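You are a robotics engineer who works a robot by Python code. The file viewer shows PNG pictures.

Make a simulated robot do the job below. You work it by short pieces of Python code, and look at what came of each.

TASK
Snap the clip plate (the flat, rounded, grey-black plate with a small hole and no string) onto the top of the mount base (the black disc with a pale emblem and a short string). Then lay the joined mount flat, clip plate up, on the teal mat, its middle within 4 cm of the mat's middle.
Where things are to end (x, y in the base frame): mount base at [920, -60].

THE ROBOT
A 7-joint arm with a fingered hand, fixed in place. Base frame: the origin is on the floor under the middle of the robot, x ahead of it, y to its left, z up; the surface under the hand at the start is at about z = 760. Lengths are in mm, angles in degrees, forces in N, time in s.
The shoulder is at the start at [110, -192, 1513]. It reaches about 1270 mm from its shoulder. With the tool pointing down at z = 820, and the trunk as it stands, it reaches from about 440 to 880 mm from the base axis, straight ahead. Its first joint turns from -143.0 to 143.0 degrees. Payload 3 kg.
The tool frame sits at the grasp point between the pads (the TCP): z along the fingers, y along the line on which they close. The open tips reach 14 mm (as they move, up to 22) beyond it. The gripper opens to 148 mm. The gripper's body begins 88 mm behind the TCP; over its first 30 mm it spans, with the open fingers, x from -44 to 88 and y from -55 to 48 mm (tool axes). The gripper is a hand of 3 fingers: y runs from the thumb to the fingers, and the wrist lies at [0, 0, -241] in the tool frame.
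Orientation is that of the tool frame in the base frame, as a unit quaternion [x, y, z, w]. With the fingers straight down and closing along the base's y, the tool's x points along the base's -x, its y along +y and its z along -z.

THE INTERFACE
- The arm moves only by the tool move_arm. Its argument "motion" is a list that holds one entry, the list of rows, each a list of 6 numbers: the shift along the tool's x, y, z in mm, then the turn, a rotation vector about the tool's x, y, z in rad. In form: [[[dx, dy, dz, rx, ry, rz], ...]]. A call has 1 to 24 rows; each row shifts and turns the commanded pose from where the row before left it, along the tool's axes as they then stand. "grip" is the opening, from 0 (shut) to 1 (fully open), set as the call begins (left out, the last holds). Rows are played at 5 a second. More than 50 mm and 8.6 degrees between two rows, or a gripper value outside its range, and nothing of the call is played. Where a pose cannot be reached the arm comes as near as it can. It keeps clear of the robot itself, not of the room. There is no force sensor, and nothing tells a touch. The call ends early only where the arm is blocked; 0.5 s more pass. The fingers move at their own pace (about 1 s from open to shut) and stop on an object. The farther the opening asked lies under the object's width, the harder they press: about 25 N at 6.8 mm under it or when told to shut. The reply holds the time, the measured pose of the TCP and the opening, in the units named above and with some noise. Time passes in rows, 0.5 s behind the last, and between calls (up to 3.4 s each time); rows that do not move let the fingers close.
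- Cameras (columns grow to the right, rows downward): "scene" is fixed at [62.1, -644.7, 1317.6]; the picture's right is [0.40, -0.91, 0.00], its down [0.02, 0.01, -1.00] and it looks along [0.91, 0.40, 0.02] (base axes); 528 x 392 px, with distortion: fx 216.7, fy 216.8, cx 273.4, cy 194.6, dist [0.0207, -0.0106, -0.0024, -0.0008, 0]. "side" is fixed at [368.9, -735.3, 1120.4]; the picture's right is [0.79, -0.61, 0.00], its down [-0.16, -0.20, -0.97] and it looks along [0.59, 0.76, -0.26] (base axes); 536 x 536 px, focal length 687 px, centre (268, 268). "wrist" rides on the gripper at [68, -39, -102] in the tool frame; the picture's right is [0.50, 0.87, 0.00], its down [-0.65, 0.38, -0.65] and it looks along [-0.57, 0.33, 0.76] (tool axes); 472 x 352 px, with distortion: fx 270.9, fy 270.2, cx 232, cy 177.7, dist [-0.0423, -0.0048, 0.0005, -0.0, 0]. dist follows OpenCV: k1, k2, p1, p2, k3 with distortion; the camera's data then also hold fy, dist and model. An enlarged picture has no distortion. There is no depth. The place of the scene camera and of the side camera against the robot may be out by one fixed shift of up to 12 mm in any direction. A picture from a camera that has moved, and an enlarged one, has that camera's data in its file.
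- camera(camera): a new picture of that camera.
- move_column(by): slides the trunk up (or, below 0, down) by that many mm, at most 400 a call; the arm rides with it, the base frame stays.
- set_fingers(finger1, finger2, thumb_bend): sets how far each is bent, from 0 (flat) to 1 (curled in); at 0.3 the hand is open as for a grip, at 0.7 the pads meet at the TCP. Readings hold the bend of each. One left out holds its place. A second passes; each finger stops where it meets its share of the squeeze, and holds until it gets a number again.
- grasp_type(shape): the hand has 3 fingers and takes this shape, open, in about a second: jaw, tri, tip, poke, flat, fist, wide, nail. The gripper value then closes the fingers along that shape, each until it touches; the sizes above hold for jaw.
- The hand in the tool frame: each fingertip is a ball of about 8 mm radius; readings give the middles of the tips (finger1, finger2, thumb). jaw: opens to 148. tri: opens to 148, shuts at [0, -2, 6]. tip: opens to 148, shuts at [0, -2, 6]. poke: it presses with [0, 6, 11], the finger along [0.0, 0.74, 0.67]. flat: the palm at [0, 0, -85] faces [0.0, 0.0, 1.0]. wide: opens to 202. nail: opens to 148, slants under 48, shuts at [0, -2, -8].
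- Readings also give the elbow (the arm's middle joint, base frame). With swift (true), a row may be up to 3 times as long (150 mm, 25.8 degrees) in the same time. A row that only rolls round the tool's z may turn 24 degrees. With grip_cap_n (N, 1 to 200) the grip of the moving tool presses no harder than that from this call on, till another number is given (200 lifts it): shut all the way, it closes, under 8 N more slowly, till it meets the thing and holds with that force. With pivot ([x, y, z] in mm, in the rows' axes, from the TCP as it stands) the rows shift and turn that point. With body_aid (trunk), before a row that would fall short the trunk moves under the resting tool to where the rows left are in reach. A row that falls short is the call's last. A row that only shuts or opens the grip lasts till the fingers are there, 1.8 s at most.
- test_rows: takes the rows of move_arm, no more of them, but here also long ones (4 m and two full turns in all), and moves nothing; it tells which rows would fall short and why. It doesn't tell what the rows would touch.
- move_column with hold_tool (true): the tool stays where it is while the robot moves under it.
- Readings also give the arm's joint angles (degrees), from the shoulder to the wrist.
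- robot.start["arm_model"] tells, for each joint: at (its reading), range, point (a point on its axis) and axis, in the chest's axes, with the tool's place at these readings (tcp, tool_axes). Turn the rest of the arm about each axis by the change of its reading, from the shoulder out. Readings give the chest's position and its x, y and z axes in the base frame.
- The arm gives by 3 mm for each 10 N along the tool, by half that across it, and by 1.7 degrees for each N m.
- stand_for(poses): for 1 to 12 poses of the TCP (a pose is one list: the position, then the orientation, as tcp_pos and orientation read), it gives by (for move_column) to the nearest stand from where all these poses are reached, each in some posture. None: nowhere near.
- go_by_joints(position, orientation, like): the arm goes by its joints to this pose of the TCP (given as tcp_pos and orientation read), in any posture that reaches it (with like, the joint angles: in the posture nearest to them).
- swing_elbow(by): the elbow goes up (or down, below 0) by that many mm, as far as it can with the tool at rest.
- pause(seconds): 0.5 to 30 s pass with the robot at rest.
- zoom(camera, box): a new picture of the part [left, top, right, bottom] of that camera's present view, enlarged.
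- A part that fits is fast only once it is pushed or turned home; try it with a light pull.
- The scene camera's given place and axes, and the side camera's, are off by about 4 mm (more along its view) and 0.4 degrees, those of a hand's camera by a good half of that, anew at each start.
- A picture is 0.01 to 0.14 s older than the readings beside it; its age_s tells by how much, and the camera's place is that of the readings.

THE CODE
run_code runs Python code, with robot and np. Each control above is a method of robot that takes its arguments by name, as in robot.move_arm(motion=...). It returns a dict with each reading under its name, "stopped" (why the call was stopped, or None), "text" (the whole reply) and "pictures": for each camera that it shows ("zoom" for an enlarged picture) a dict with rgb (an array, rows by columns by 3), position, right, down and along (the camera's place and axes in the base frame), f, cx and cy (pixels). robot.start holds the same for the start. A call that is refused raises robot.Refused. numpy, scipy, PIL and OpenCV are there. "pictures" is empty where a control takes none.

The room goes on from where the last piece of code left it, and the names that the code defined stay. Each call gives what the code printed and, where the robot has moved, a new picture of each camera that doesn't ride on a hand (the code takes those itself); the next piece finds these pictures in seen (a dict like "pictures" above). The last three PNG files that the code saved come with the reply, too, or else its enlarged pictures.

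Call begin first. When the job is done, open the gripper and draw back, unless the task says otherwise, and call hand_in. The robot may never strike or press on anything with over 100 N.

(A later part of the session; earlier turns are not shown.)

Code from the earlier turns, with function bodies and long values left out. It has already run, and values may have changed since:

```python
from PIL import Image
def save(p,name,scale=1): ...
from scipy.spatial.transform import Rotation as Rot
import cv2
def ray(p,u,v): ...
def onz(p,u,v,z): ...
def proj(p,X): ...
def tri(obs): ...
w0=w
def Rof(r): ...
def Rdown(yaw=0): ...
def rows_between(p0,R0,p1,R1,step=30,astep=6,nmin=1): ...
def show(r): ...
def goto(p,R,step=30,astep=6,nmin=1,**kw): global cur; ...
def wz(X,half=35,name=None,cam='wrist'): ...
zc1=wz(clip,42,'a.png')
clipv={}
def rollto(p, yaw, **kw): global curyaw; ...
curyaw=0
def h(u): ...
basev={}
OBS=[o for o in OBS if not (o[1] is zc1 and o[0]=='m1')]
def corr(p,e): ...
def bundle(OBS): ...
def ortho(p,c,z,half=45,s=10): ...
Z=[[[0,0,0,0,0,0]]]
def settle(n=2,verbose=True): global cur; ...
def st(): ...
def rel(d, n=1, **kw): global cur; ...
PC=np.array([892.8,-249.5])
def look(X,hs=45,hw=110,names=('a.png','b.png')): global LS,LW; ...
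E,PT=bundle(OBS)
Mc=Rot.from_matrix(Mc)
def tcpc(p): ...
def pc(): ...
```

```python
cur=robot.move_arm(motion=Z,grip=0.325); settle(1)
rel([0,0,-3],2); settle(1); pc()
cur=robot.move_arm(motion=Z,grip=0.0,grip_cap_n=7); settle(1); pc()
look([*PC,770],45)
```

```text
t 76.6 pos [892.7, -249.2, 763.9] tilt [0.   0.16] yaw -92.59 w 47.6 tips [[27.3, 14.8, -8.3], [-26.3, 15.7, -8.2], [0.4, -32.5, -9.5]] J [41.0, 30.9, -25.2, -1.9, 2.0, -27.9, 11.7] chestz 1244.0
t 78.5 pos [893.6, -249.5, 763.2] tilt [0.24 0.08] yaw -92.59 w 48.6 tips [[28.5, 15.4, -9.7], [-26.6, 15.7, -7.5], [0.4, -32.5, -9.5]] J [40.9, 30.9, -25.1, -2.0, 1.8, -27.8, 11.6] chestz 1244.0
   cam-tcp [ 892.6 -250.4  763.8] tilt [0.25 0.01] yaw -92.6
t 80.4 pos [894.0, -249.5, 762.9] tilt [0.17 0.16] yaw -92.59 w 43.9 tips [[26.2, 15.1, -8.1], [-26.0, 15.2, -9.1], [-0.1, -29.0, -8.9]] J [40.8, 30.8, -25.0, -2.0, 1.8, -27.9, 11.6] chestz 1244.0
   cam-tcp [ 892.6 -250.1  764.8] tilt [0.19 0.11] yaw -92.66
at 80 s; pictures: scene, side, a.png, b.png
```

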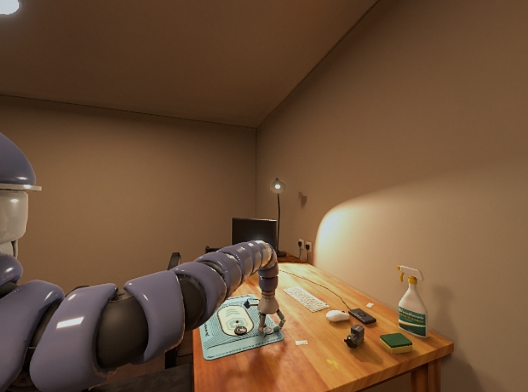

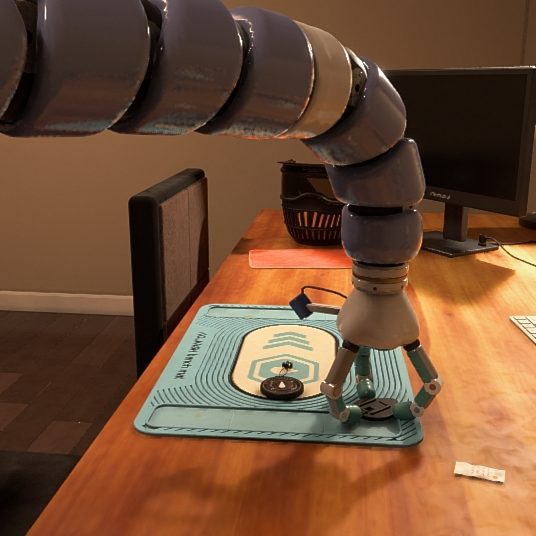

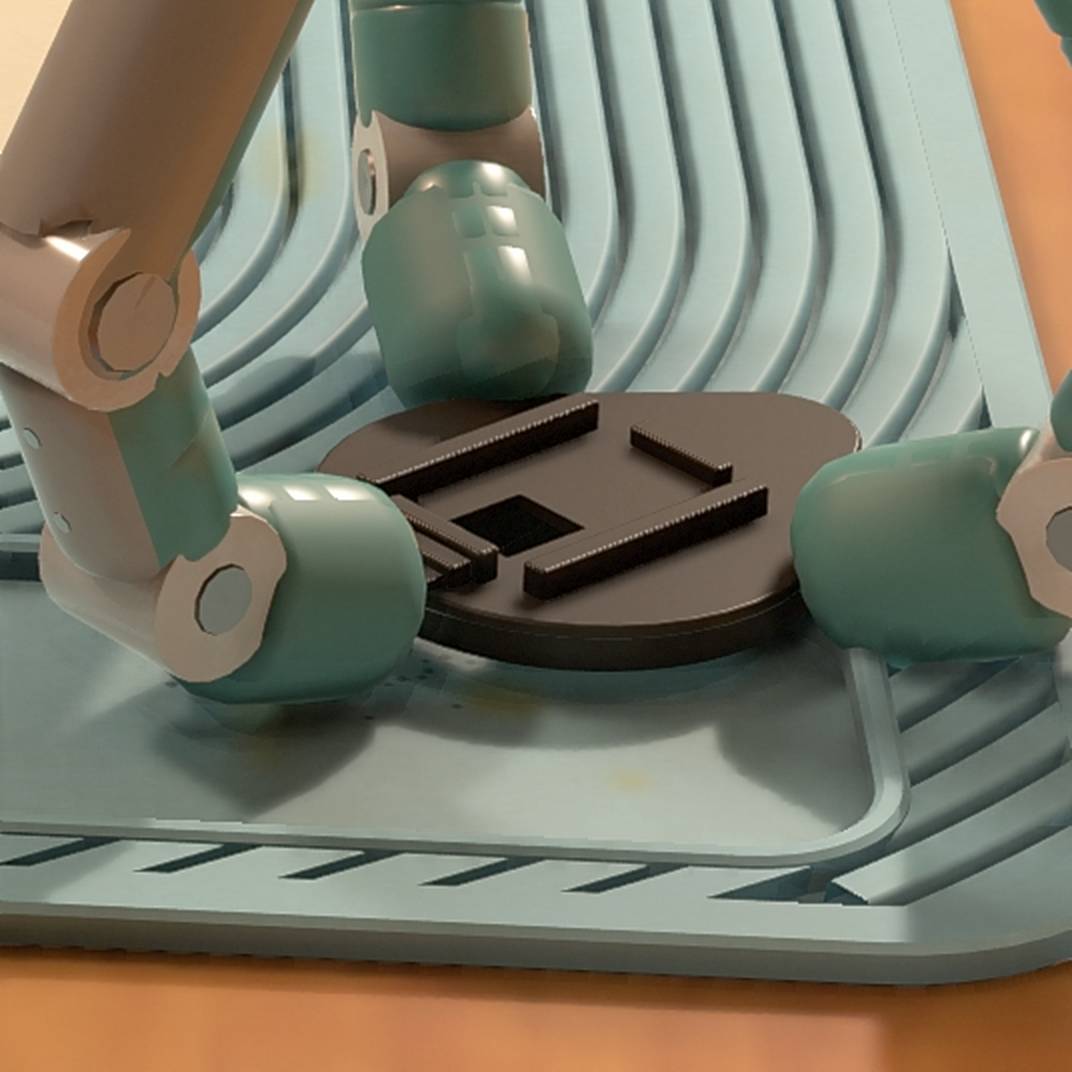

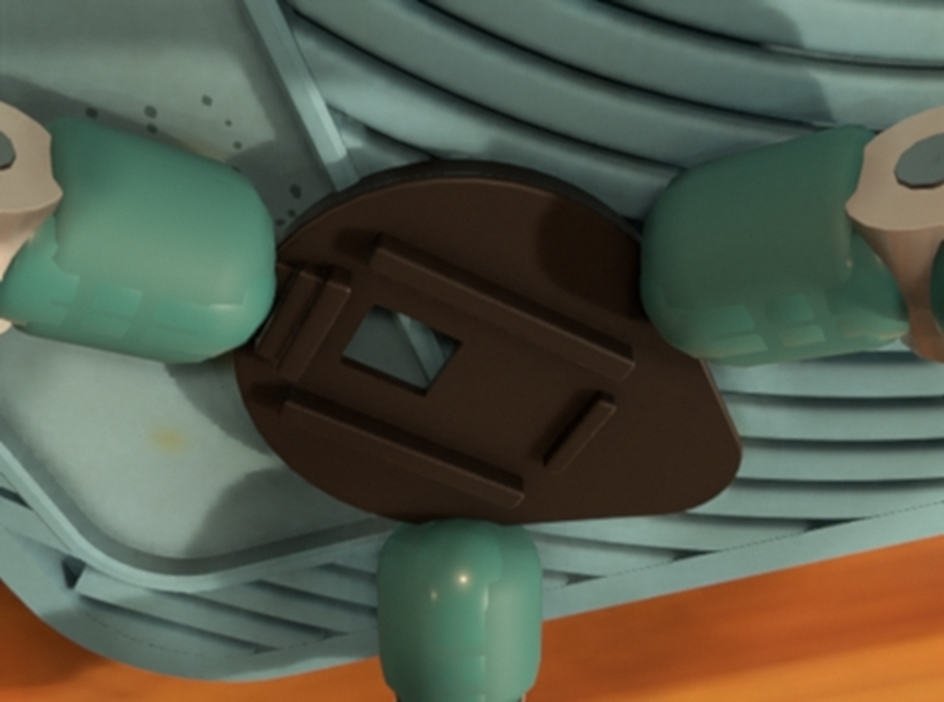

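```python
LWg=LW
rel([0,0,6],4); rel([0,0,10],3); settle(1); pc()
look([*PC,782],45)
```

```text
t 84.6 pos [893.4, -249.4, 777.5] tilt [0.   0.16] yaw -92.59 w 0.0 tips [[5.5, 3.2, -6.7], [-6.7, 4.0, -5.8], [-0.1, -8.0, -7.3]] J [41.8, 31.1, -25.7, -1.7, 2.7, -28.4, 11.8] chestz 1242.7
   cam-tcp [ 892.4 -249.4  777.6] tilt [-0.02  0.16] yaw -92.58
at 85 s; pictures: scene, side, a.png, b.png
```

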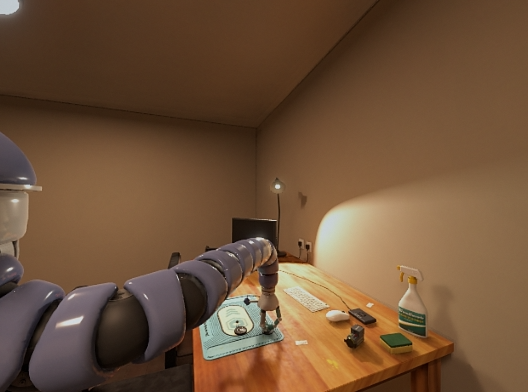

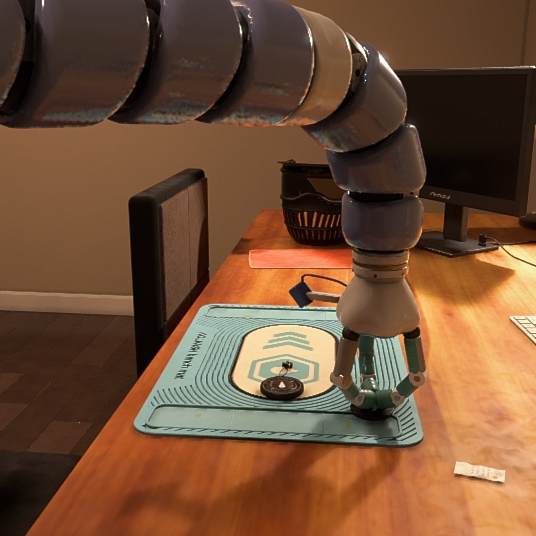

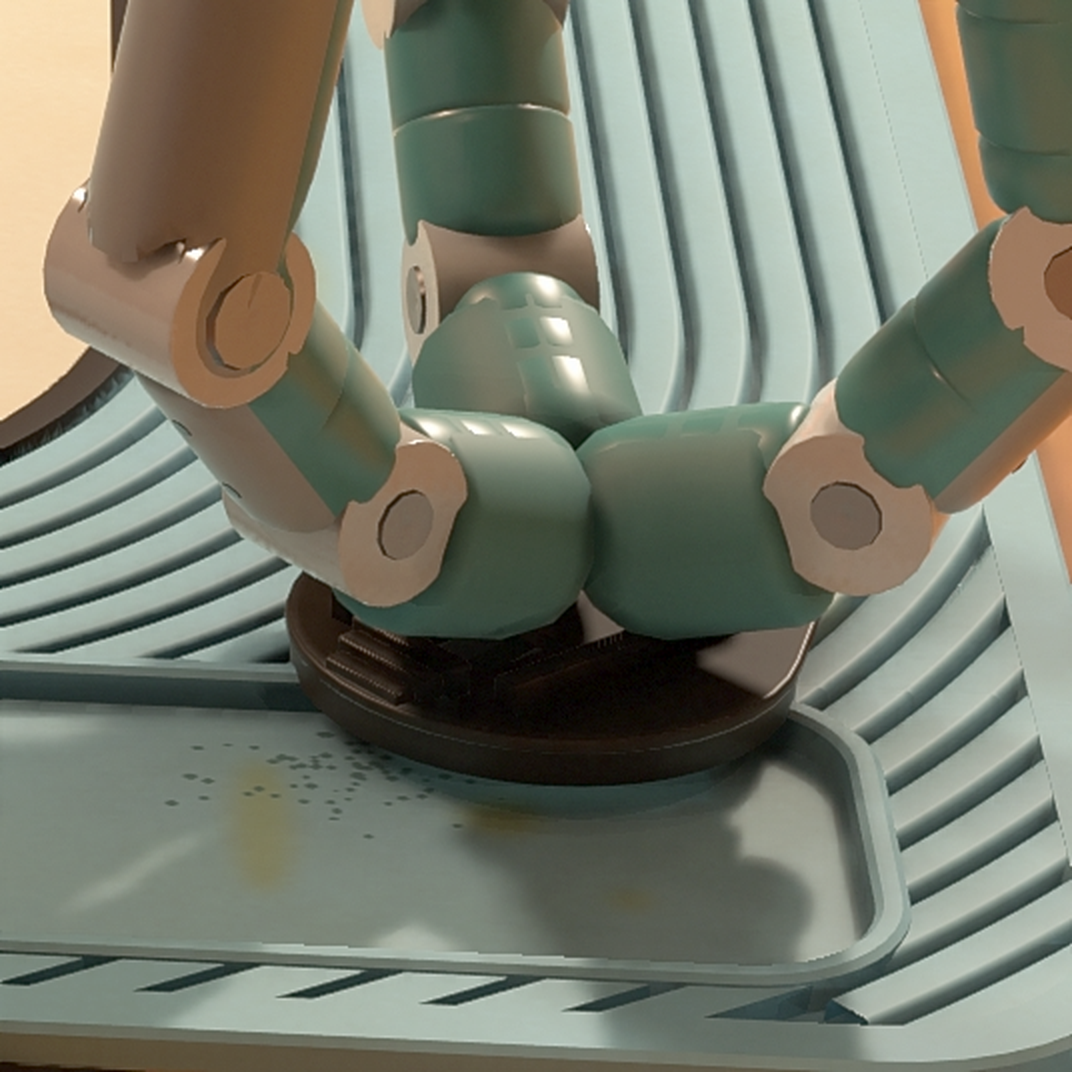

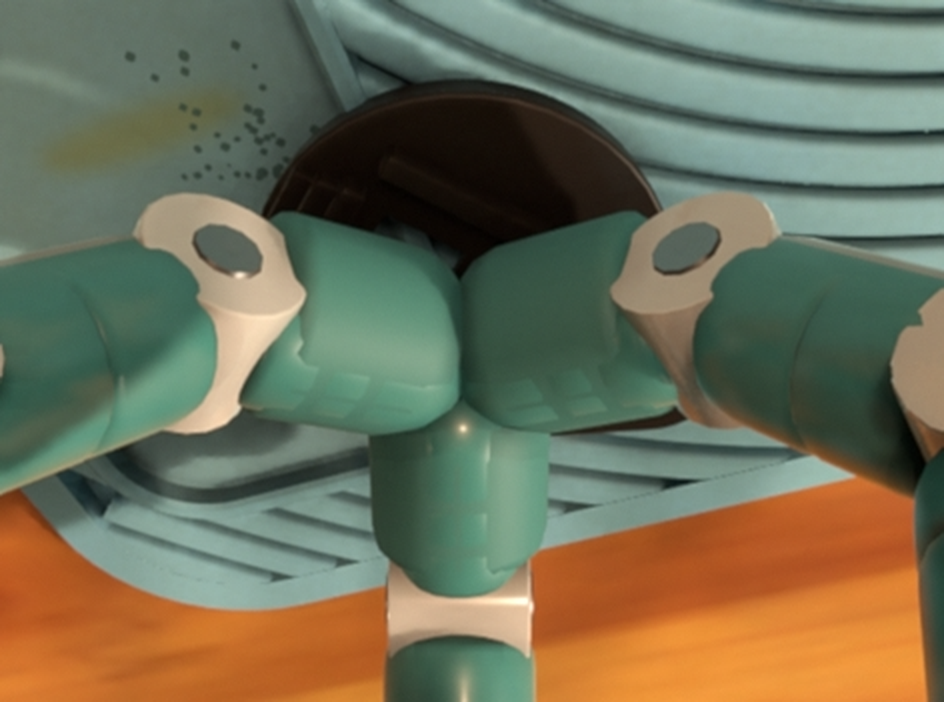

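```python
rel([0,0,20],2); cur=robot.move_arm(motion=Z,grip=0.8)
goto([890,-280,850],Rdown(-92.5),step=20); settle(1)
cA=wz([890,-285,765],130)
rollto([890,-280,850],-10); settle(1)
cB=wz([890,-285,765],130)
save(cA,'b.png',2); save(cB,'c.png',2)
Image.fromarray(np.hstack([ortho(corr(p,E),(890,-275),766,70,5.5) for p in (cA,cB)])).save('a.png')
```

```text
t 87.9 pos [890.3, -278.1, 848.0] rv_err [  0.1   0.1 -92.6] w 117.2 J [46.6, 33.4, -27.3, -0.7, 8.2, -31.0, 10.6] stopped None chest [2.7, -1.0, 1234.6]
t 88.9 pos [890.2, -278.3, 847.9] tilt [0.   0.16] yaw -92.59 w 117.2 tips [[57.4, 33.0, 5.6], [-58.2, 33.5, 6.2], [0.3, -67.1, 6.7]] J [46.6, 33.4, -27.3, -0.7, 8.2, -31.0, 10.6] chestz 1234.7
t 91.6 pos [891.7, -280.9, 850.1] rv_err [ 0.   0.  -9.8] w 117.2 J [46.8, 32.1, -27.2, 0.8, 5.1, -32.3, -72.3] stopped None chest [2.7, -1.1, 1234.7]
t 92.6 pos [891.7, -281.0, 850.2] tilt [-0.11  0.01] yaw -9.87 w 117.2 tips [[57.4, 33.0, 5.6], [-58.2, 33.5, 6.2], [0.3, -67.1, 6.7]] J [46.8, 32.1, -27.2, 0.8, 5.1, -32.3, -72.2] chestz 1234.7
at 93 s; pictures: scene, side, b.png, c.png, a.png
```

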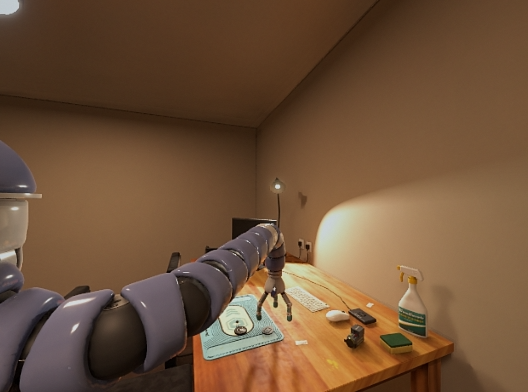

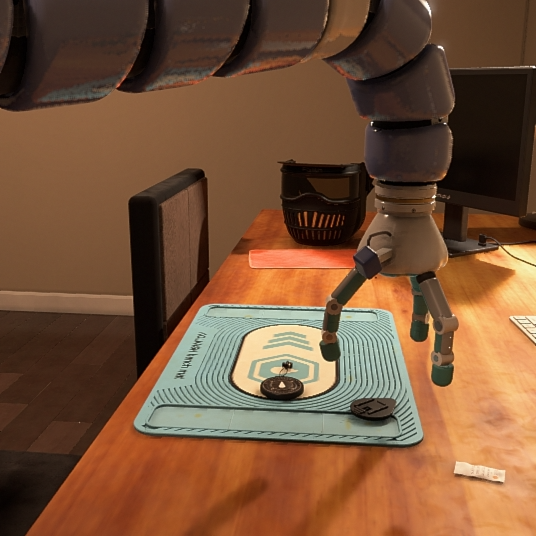

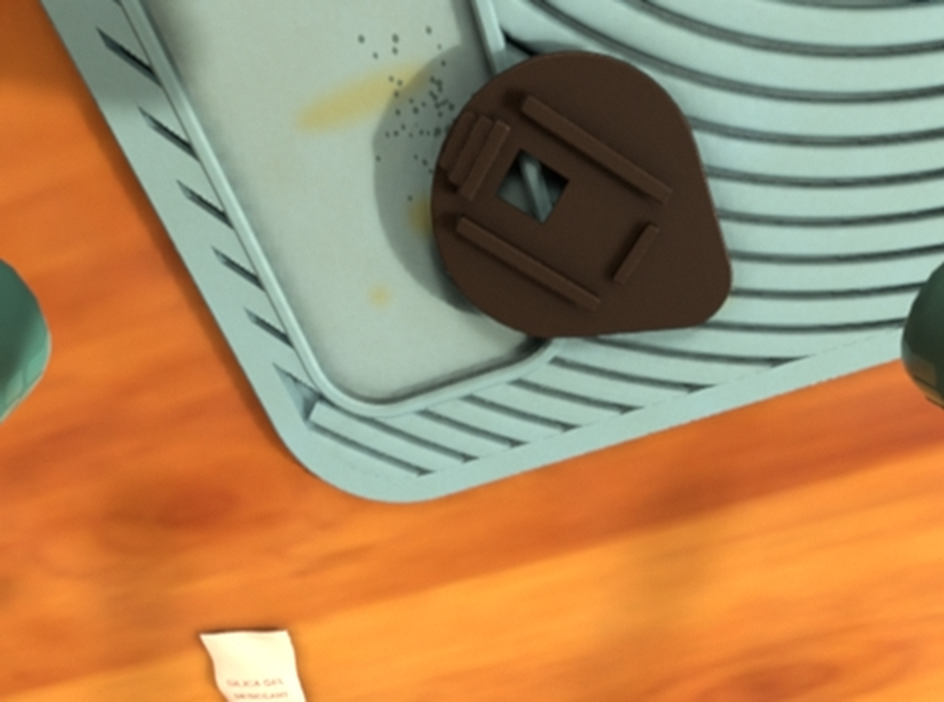

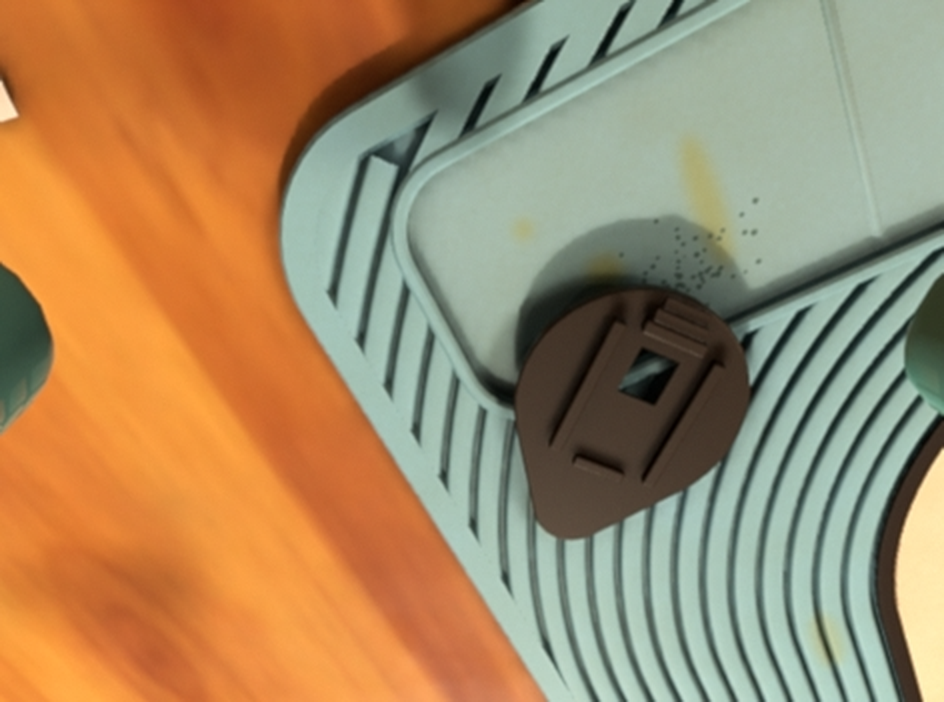

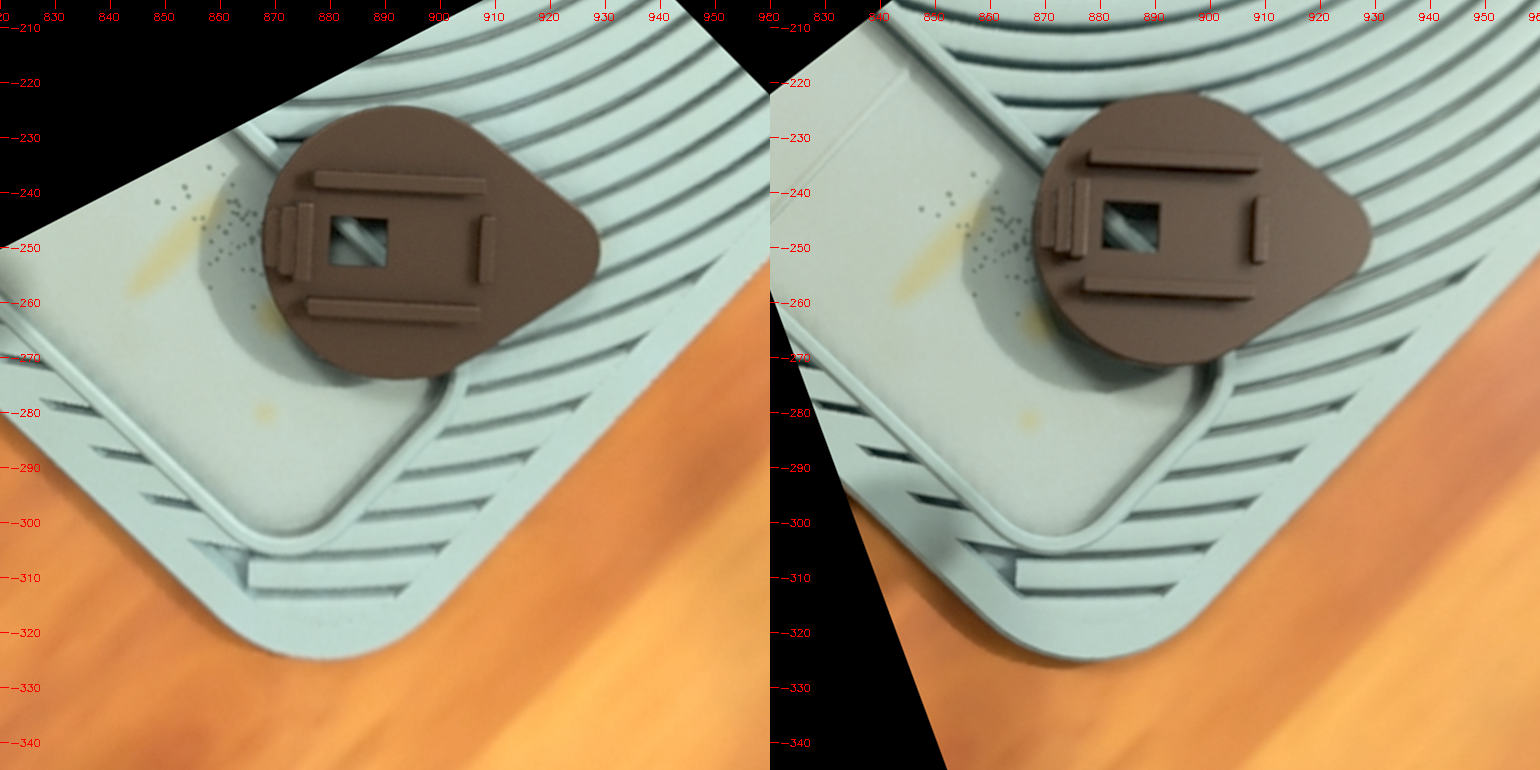

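```python
cur=robot.grasp_type(shape='tip'); cur=robot.move_arm(motion=Z,grip=0.0,grip_cap_n=20)
def probe(xy,yaw,z0,dz,n,names=None):
    rollto([*xy,815],yaw); settle(1)
    goto([*xy,z0],Rdown(yaw),step=10); settle(1)
    ims=[];X=np.array([*xy,775])
    for i in range(n+1):
        if i: rel([0,0,-dz],1)
        cur_=robot.pause(seconds=0.5)
        t,_=tcpc(robot.camera(camera='wrist')['pictures']['wrist'])
        z=wz(X,45,None,'side'); ims.append(z)
        print(i,'cmd',z0-dz*i,'read',cur_['tcp_pos'],t.round(1),cur_['fingertips'])
    rel([0,0,30],3)
    return ims
def shifts(ims,box):
    g=[cv2.cvtColor(np.asarray(z['rgb']).astype(np.uint8),cv2.COLOR_RGB2GRAY).astype(np.float32) for z in ims]
    l,t,r,b=box;T=g[0][t:b,l:r];out=[]
    for k in g:
        m=cv2.matchTemplate(k,T,cv2.TM_CCOEFF_NORMED);_,mv,_,loc=cv2.minMaxLoc(m)
        out.append((loc[0]-l,loc[1]-t,round(mv,2)))
    return out
P1=probe((848,-254),-10,784,1.5,7)
Image.fromarray(np.hstack([P1[0]['rgb'],P1[4]['rgb'],P1[-1]['rgb']]).astype(np.uint8)).save('a.png')
```

```text
t 100.5 pos [845.7, -253.8, 816.5] rv_err [-0.1  0.  -9.9] w 0.0 J [58.4, 32.9, -36.0, -0.4, 8.1, -30.4, -66.7] stopped None chest [2.3, -2.2, 1229.3]
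t 101.5 pos [845.5, -253.9, 816.5] tilt [0. 0.] yaw -9.87 w 0.0 tips [[5.5, 5.0, 5.7], [-4.9, 3.9, 6.9], [0.2, -4.6, 5.5]] J [58.3, 32.9, -35.9, -0.4, 8.1, -30.4, -66.7] chestz 1229.3
t 102.8 pos [850.8, -255.4, 784.8] rv_err [ 0.   0.  -9.9] w 0.0 J [55.7, 33.1, -34.6, -2.0, 8.7, -28.4, -67.7] stopped None chest [2.4, -2.9, 1226.7]
t 103.8 pos [850.4, -255.4, 784.6] tilt [0. 0.] yaw -9.87 w 0.0 tips [[5.5, 5.0, 5.7], [-4.9, 3.9, 6.9], [0.2, -4.6, 5.5]] J [55.7, 33.1, -34.7, -2.1, 8.7, -28.4, -67.7] chestz 1226.7
0 cmd 784.0 read [850.4, -255.4, 784.6] [ 850.1 -254.3  786.1] [[5.5, 5.0, 5.7], [-4.9, 3.9, 6.9], [0.2, -4.6, 5.5]]
1 cmd 782.5 read [850.6, -256.4, 782.0] [ 848.9 -255.6  783.6] [[5.5, 5.0, 5.7], [-4.9, 3.9, 6.9], [0.2, -4.6, 5.5]]
2 cmd 781.0 read [849.7, -255.1, 780.4] [ 850.4 -255.3  781.6] [[5.5, 5.0, 5.7], [-4.9, 3.9, 6.9], [0.2, -4.6, 5.5]]
3 cmd 779.5 read [850.2, -255.3, 779.9] [ 848.7 -255.9  780. ] [[5.5, 5.0, 5.7], [-4.9, 3.9, 6.9], [0.2, -4.6, 5.5]]
4 cmd 778.0 read [850.7, -255.6, 777.6] [ 848.4 -254.3  777.6] [[5.5, 5.0, 5.7], [-4.9, 3.9, 6.9], [0.2, -4.6, 5.5]]
5 cmd 776.5 read [850.1, -254.1, 777.7] [ 849.7 -253.9  778.1] [[5.5, 5.0, 5.7], [-4.9, 3.9, 6.9], [0.2, -4.6, 5.5]]
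6 cmd 775.0 read [850.0, -254.1, 777.6] [ 849.4 -254.1  777.2] [[5.5, 5.0, 5.7], [-4.9, 3.9, 6.9], [0.3, -3.7, 6.1]]
7 cmd 773.5 read [850.0, -254.0, 777.5] [ 849.4 -254.   777.2] [[5.5, 5.0, 5.7], [-4.9, 3.9, 6.9], [-0.2, -5.2, 6.6]]
at 113 s; pictures: scene, side, a.png
```

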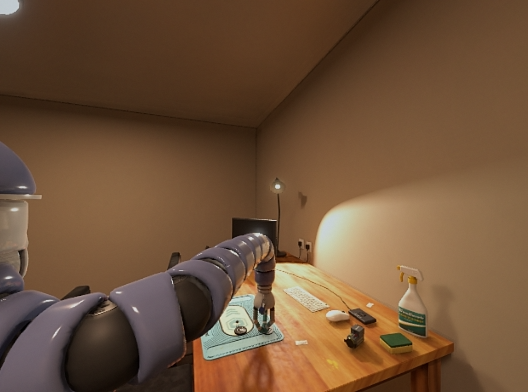

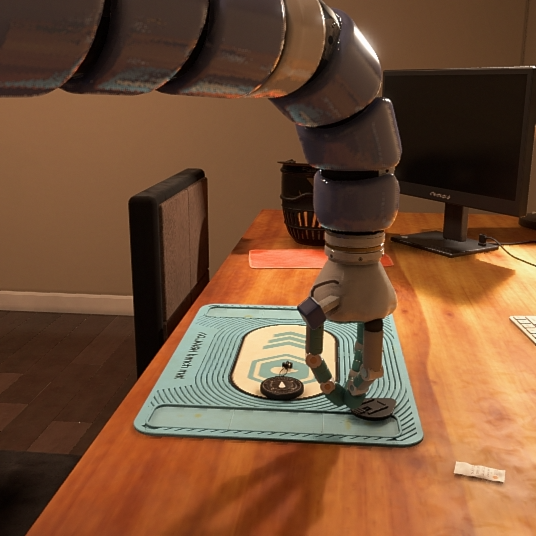

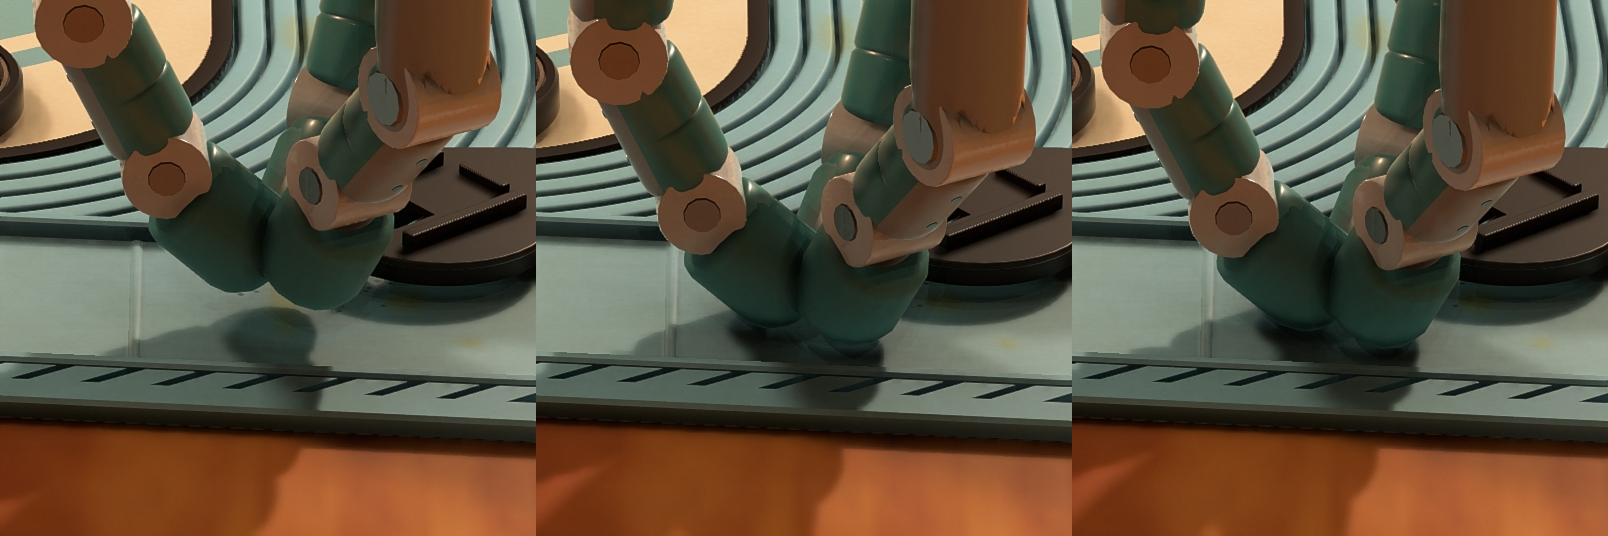

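```python
settle(1)
P2=probe((880,-196),-10,786,1.5,6)
Image.fromarray(np.hstack([P2[0]['rgb'],P2[4]['rgb'],P2[-1]['rgb']]).astype(np.uint8)).save('a.png')
```

```text
t 113.9 pos [849.2, -254.1, 803.3] tilt [ 0.23 -0.02] yaw -10.21 w 0.0 tips [[5.5, 5.0, 5.7], [-4.9, 3.9, 6.9], [-0.2, -5.2, 6.6]] J [56.3, 33.5, -35.0, -1.8, 9.8, -28.8, -67.0] chestz 1232.2
t 115.0 pos [882.9, -196.0, 816.2] rv_err [ 0.   0.1 -9.8] w 0.0 J [43.6, 32.8, -29.5, -1.2, 7.1, -29.8, -65.3] stopped None chest [2.3, -1.3, 1232.2]
t 116.0 pos [881.7, -195.3, 814.2] tilt [-0.11  0.01] yaw -9.76 w 0.0 tips [[5.5, 5.0, 5.7], [-4.9, 3.9, 6.9], [-0.2, -5.2, 6.6]] J [43.7, 32.8, -29.6, -1.2, 7.1, -29.8, -65.3] chestz 1232.2
t 117.1 pos [878.8, -196.1, 785.7] rv_err [ -0.3   0.  -10. ] w 0.0 J [42.8, 33.6, -29.4, -3.0, 8.9, -27.9, -65.3] stopped None chest [3.2, -1.8, 1222.8]
t 118.1 pos [878.6, -195.4, 785.1] tilt [-0.15 -0.45] yaw -10.1 w 0.0 tips [[5.5, 5.0, 5.7], [-4.9, 3.9, 6.9], [-0.2, -5.2, 6.6]] J [42.7, 33.6, -29.4, -3.0, 8.8, -27.9, -65.2] chestz 1222.8
0 cmd 786.0 read [878.6, -195.4, 785.1] [ 878.4 -196.2  785. ] [[5.5, 5.0, 5.7], [-4.9, 3.9, 6.9], [-0.2, -5.2, 6.6]]
1 cmd 784.5 read [880.2, -196.6, 784.1] [ 878.7 -197.3  784.1] [[5.5, 5.0, 5.7], [-4.9, 3.9, 6.9], [-0.2, -5.2, 6.6]]
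2 cmd 783.0 read [879.5, -196.0, 782.8] [ 878.6 -196.6  783.8] [[5.5, 5.0, 5.7], [-4.9, 3.9, 6.9], [-0.2, -5.2, 6.6]]
3 cmd 781.5 read [880.2, -196.4, 781.6] [ 877.7 -196.   782.2] [[5.5, 5.0, 5.7], [-4.9, 3.9, 6.9], [-0.2, -5.2, 6.6]]
4 cmd 780.0 read [877.5, -198.1, 780.6] [ 877.7 -197.7  781.4] [[5.5, 5.0, 5.7], [-4.9, 3.9, 6.9], [-0.2, -5.2, 6.6]]
5 cmd 778.5 read [878.7, -197.3, 779.2] [ 878.5 -196.4  780.1] [[5.5, 5.0, 5.7], [-4.9, 3.9, 6.9], [-0.2, -5.2, 6.6]]
6 cmd 777.0 read [878.6, -197.4, 779.1] [ 878.5 -196.4  780. ] [[5.5, 5.0, 5.7], [-4.9, 3.9, 6.9], [-0.2, -5.2, 6.6]]
at 126 s; pictures: scene, side, a.png
```

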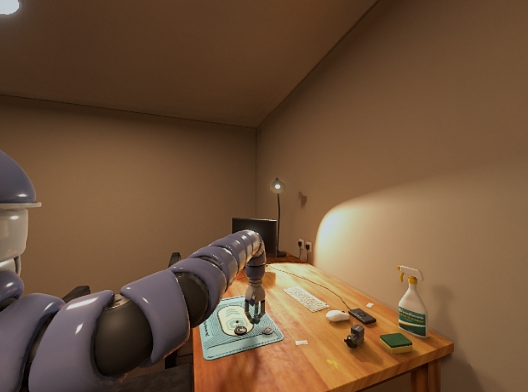

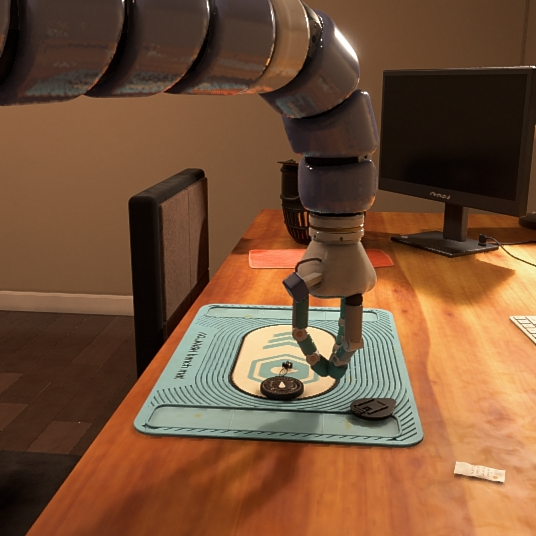

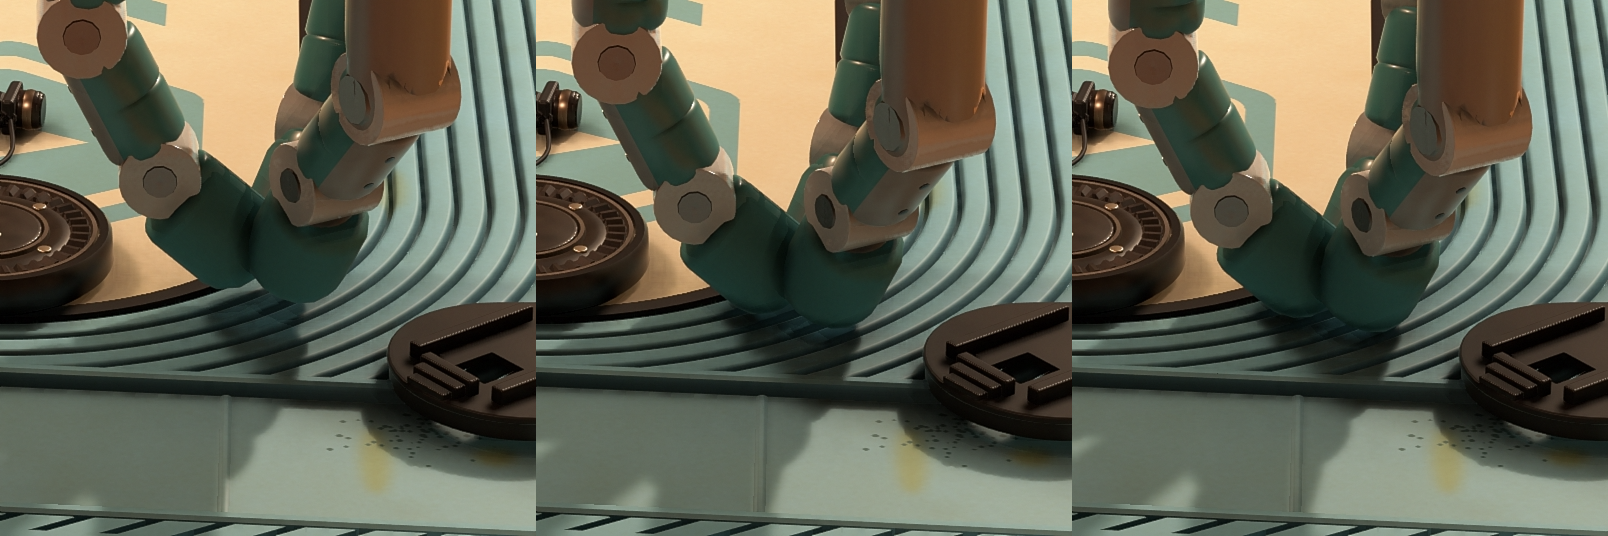

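```python
def platepose(p,pts,z=770.6):
    P={k:onz(corr(p,E),h(u),h(v),z) for k,(u,v) in pts.items()}
    c=np.mean(list(P.values()),0); d=(P['C']+P['D']-P['A']-P['B'])[:2]; d2=(P['B']+P['C']-P['A']-P['D'])[:2]
    d=d+np.array([d2[1],-d2[0]]); d/=np.linalg.norm(d)
    return (c[:2]+6.95*d).round(1),round(np.degrees(np.arctan2(d[1],d[0])),1)
print(platepose(cA,dict(B=(522,149),A=(497,189),D=(543,222),C=(569,181))))
print(platepose(cB,dict(A=(640,349),B=(673,367),C=(654,405),D=(619,387))))
def meas(verbose=True):
    # mean of the reading and the camera-derived pose
    global cur
    cur=dict(robot.pause(seconds=0.5))
    t,R=tcpc(robot.camera(camera='wrist')['pictures']['wrist'])
    cur['tcp_pos']=((np.array(cur['tcp_pos'])+t)/2).round(1).tolist()
    cur['orientation']=Rot.from_quat([cur['orientation'],R.as_quat()]).mean().as_quat().tolist()
    if verbose: st()
    return np.array(cur['tcp_pos'])
meas()
rollto([892.5,-249,815],-92.5)
cur=robot.grasp_type(shape='nail'); cur=robot.move_arm(motion=Z,grip=0.345)
meas(); goto([892.5,-249.3,780],Rdown(-92.5),step=10); 
ps=[meas()]
for i in range(3):
    rel([0,0,-2.5]); ps.append(meas()+[0,0,2.5*(i+1)])
print(np.mean(ps,0)-[0,0,7.5])
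look([*PC,772],45)
```

```text
(array([ 891.4, -248.3]), np.float64(-5.4))
(array([ 891.1, -248.3]), np.float64(-4.2))
t 126.2 pos [878.6, -197.3, 808.9] tilt [-0.1  -0.31] yaw -10.2 w 0.0 tips [[5.5, 5.0, 5.7], [-4.9, 3.9, 6.9], [-0.2, -5.2, 6.6]] J [44.5, 33.4, -30.2, -1.7, 8.5, -29.5, -64.6] chestz 1222.6
t 128.9 pos [892.3, -248.8, 813.2] rv_err [  0.3   0.1 -92.3] w 0.0 J [33.3, 38.0, -22.1, -8.9, 17.4, -24.2, 5.2] stopped None chest [3.3, -1.9, 1222.6]
t 133.1 pos [892.4, -248.7, 812.9] tilt [0.07 0.2 ] yaw -92.18 w 50.3 tips [[29.3, 17.0, -5.8], [-29.0, 17.0, -6.6], [0.1, -32.9, -5.8]] J [34.9, 37.6, -23.0, -8.1, 16.9, -24.7, 6.2] chestz 1222.2
t 134.4 pos [893.3, -250.7, 779.1] rv_err [  0.3   0.  -92.8] w 50.3 J [39.7, 34.5, -25.1, -4.8, 10.4, -26.6, 10.4] stopped None chest [2.6, -2.1, 1217.8]
t 134.9 pos [892.6, -250.0, 779.2] tilt [0.06 0.22] yaw -92.69 w 50.3 tips [[29.3, 17.0, -5.8], [-29.0, 17.0, -6.6], [0.1, -32.9, -5.8]] J [39.8, 34.5, -25.1, -4.8, 10.4, -26.5, 10.4] chestz 1217.9
t 135.9 pos [892.8, -248.8, 775.3] tilt [-0.01  0.18] yaw -92.62 w 50.3 tips [[29.3, 17.0, -5.8], [-29.0, 17.0, -6.6], [0.1, -32.9, -5.8]] J [39.5, 34.4, -25.0, -4.8, 10.3, -26.5, 10.4] chestz 1217.9
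t 136.9 pos [892.6, -249.0, 773.1] tilt [-0.01  0.19] yaw -92.61 w 50.3 tips [[29.3, 17.0, -5.8], [-29.0, 17.0, -6.6], [0.1, -32.9, -5.8]] J [39.4, 34.3, -24.9, -4.8, 10.1, -26.4, 10.4] chestz 1217.9
t 138.2 pos [893.5, -248.9, 771.9] tilt [-0.02  0.18] yaw -92.57 w 50.3 tips [[29.3, 17.0, -5.8], [-29.0, 17.0, -6.6], [0.1, -32.9, -5.8]] J [39.2, 34.2, -24.8, -4.9, 9.9, -26.3, 10.4] chestz 1217.9
[ 892.875 -249.175  771.125]
at 138 s; pictures: scene, side, a.png, b.png
```

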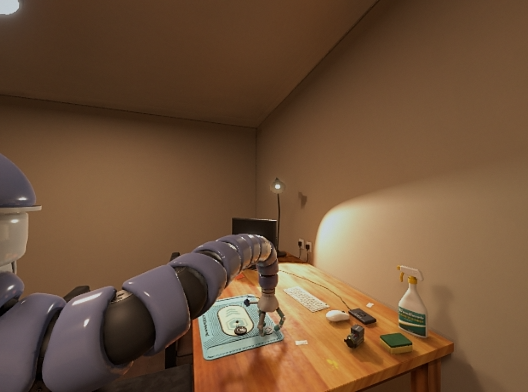

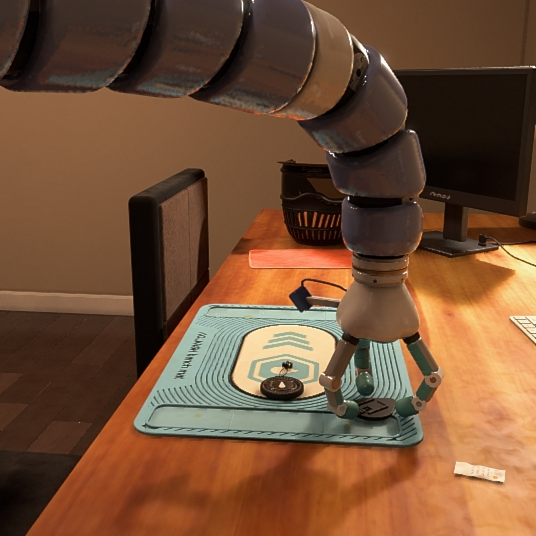

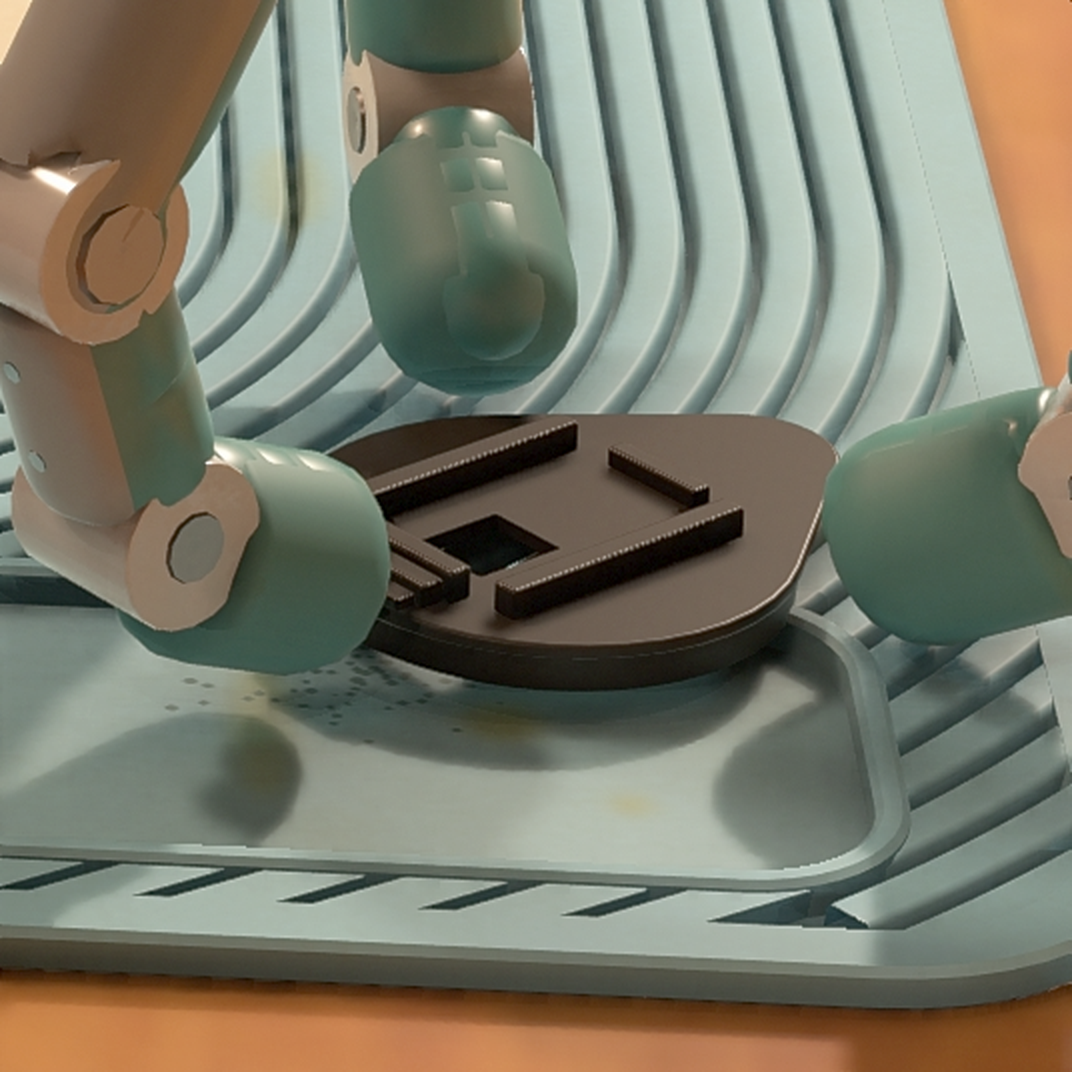

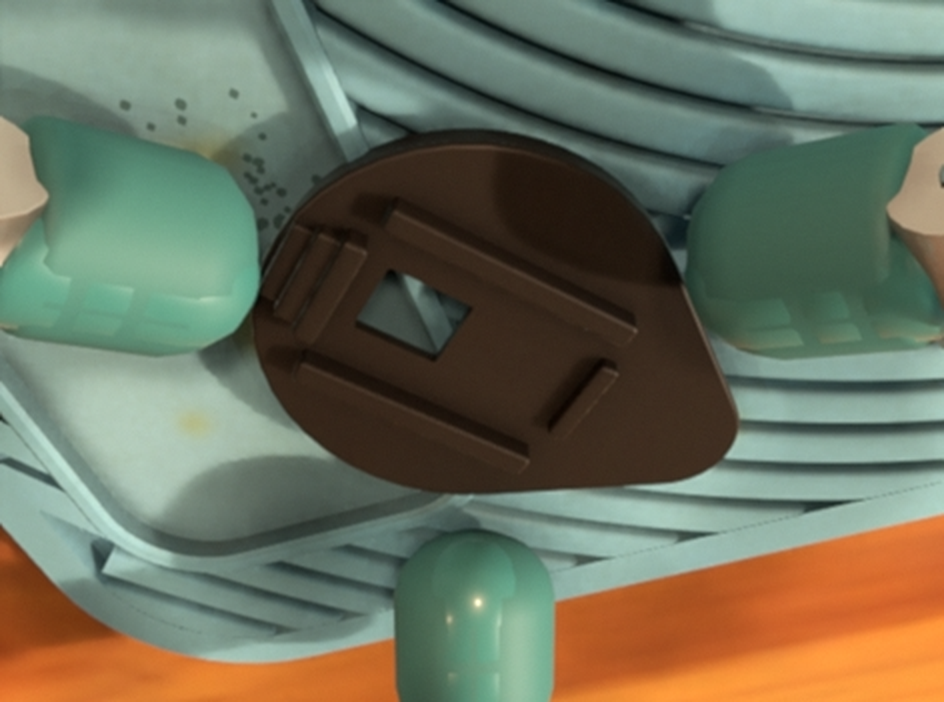

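```python
rel([-0.7,0.3,-3.3]); meas()
cur=robot.move_arm(motion=Z,grip=0.315,grip_cap_n=3); meas()
rel([0,0,-2.7]); meas()
cur=robot.move_arm(motion=Z,grip=0.29,grip_cap_n=3); meas()
def relrot(d,dyaw,n,**kw):
    global cur,curyaw
    R0=Rof(cur);R1=Rot.from_euler('z',dyaw,degrees=True)*R0
    rows=rows_between([0,0,0],R0,d,R1,step=1e9,astep=1e9,nmin=n)
    cur=robot.move_arm(motion=[rows],**kw); curyaw+=dyaw
    if cur['stopped']: print('STOPPED',cur['stopped'])
    for l in cur['text'].split('\n'):
        if 'reach' in l: print('  !!',l)
relrot([4.7,-28.8,0],18,14); p=meas()
look([p[0],p[1],770],50)
```

```text
t 139.3 pos [892.7, -249.7, 769.2] tilt [-0.02  0.14] yaw -92.63 w 50.3 tips [[29.3, 17.0, -5.8], [-29.0, 17.0, -6.6], [0.1, -32.9, -5.8]] J [39.2, 34.2, -24.8, -4.9, 9.8, -26.2, 10.3] chestz 1217.9
t 140.4 pos [892.7, -249.7, 769.2] tilt [-0.02  0.15] yaw -92.63 w 47.0 tips [[27.2, 14.3, -7.2], [-26.9, 15.0, -7.9], [0.2, -32.6, -7.6]] J [39.2, 34.2, -24.8, -4.9, 9.8, -26.2, 10.3] chestz 1217.9
t 141.5 pos [892.3, -249.0, 767.3] tilt [0.04 0.16] yaw -92.62 w 47.0 tips [[27.2, 14.3, -7.2], [-27.1, 15.1, -8.3], [0.2, -32.6, -7.6]] J [39.0, 34.1, -24.6, -4.9, 9.5, -26.2, 10.3] chestz 1217.9
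t 142.7 pos [892.3, -249.1, 767.4] tilt [0.04 0.08] yaw -92.62 w 46.1 tips [[25.0, 15.1, -9.6], [-25.3, 14.5, -9.2], [0.6, -31.1, -7.2]] J [39.0, 34.1, -24.6, -4.9, 9.5, -26.2, 10.3] chestz 1217.9
t 146.4 pos [895.5, -279.4, 766.1] tilt [-0.02 -0.06] yaw -74.49 w 46.1 tips [[25.0, 15.1, -9.6], [-23.9, 13.4, -9.3], [-0.3, -29.9, -8.9]] J [41.3, 32.7, -24.3, -3.1, 5.9, -27.6, -9.2] chestz 1217.9
at 146 s; pictures: scene, side, a.png, b.png
```

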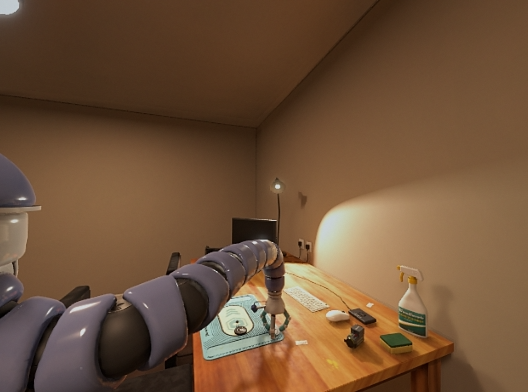

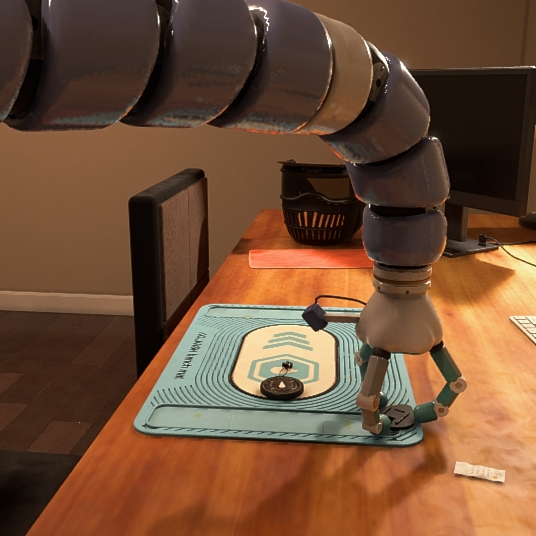

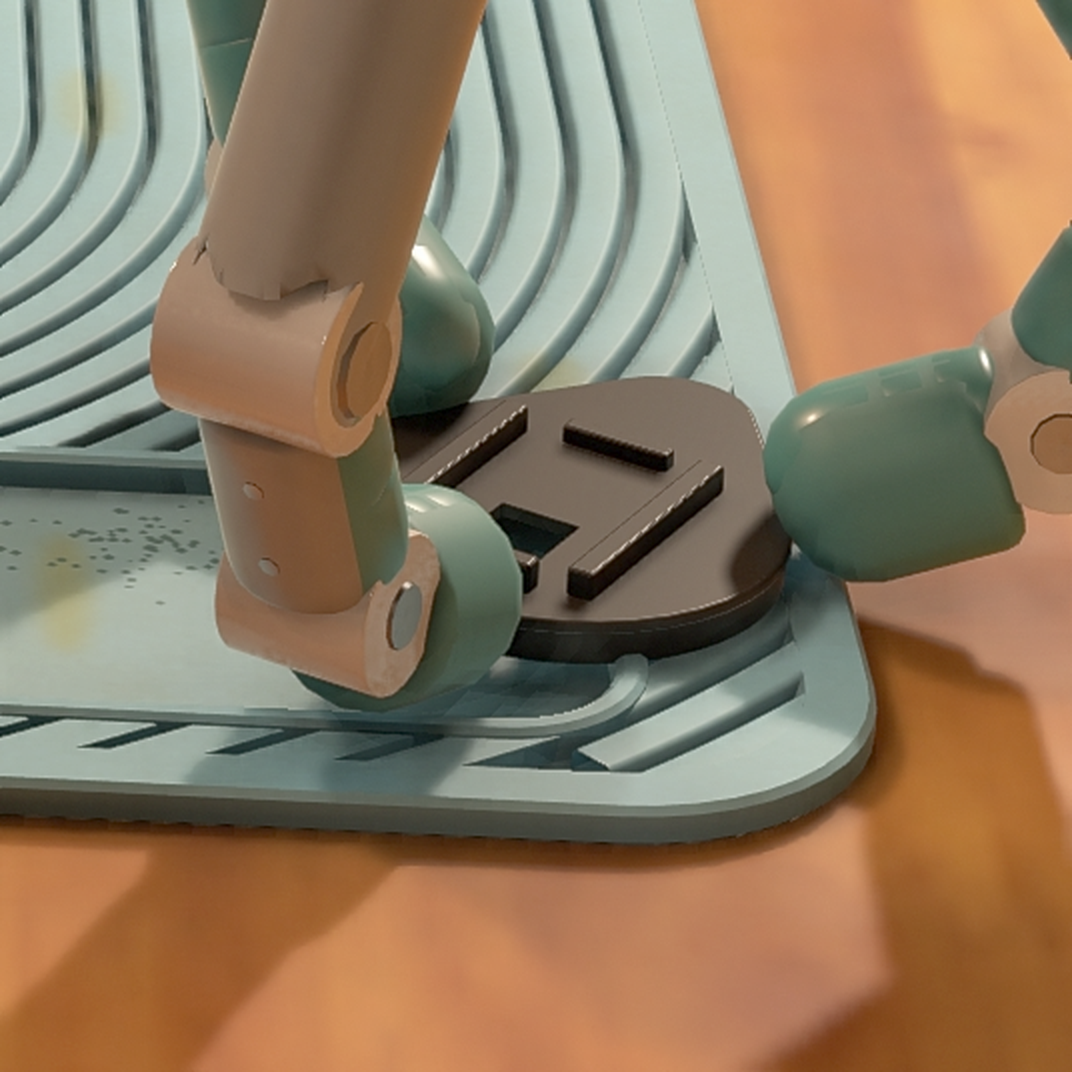

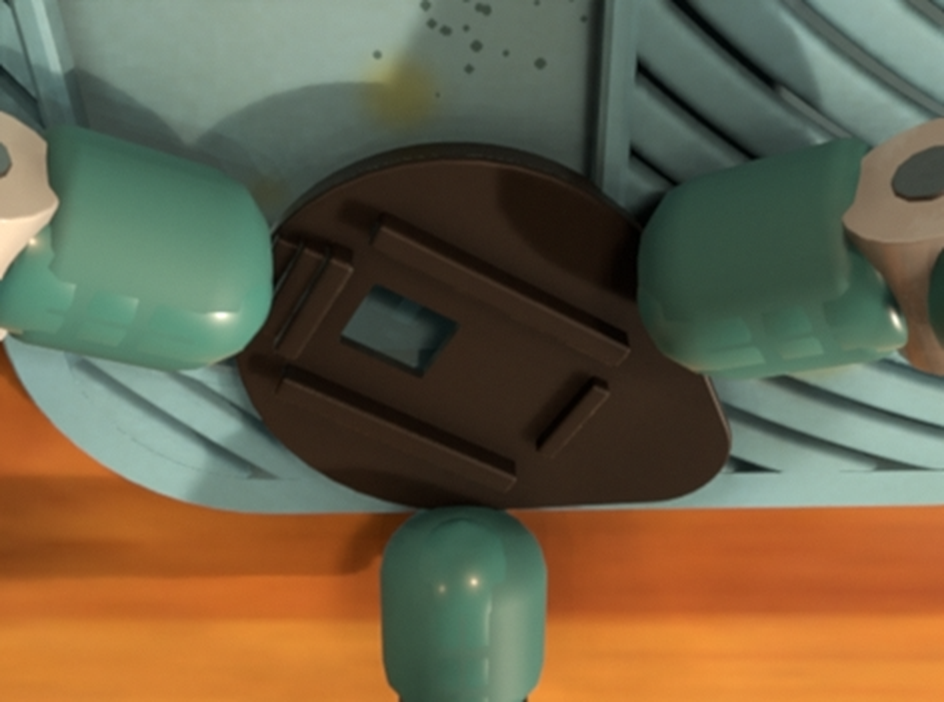

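```python
relrot([877.8-896.2,-305-278.7*-1,-0.5],15.8,14); p=meas()
look([p[0],p[1],768],55,140)
```

```text
t 150.0 pos [878.6, -304.8, 767.3] tilt [-0.1   0.05] yaw -59.01 w 46.0 tips [[25.0, 15.1, -9.6], [-23.9, 13.4, -9.3], [-0.3, -29.9, -8.9]] J [48.3, 32.7, -27.5, -2.7, 6.5, -27.9, -25.2] chestz 1217.9
at 150 s; pictures: scene, side, a.png, b.png
```

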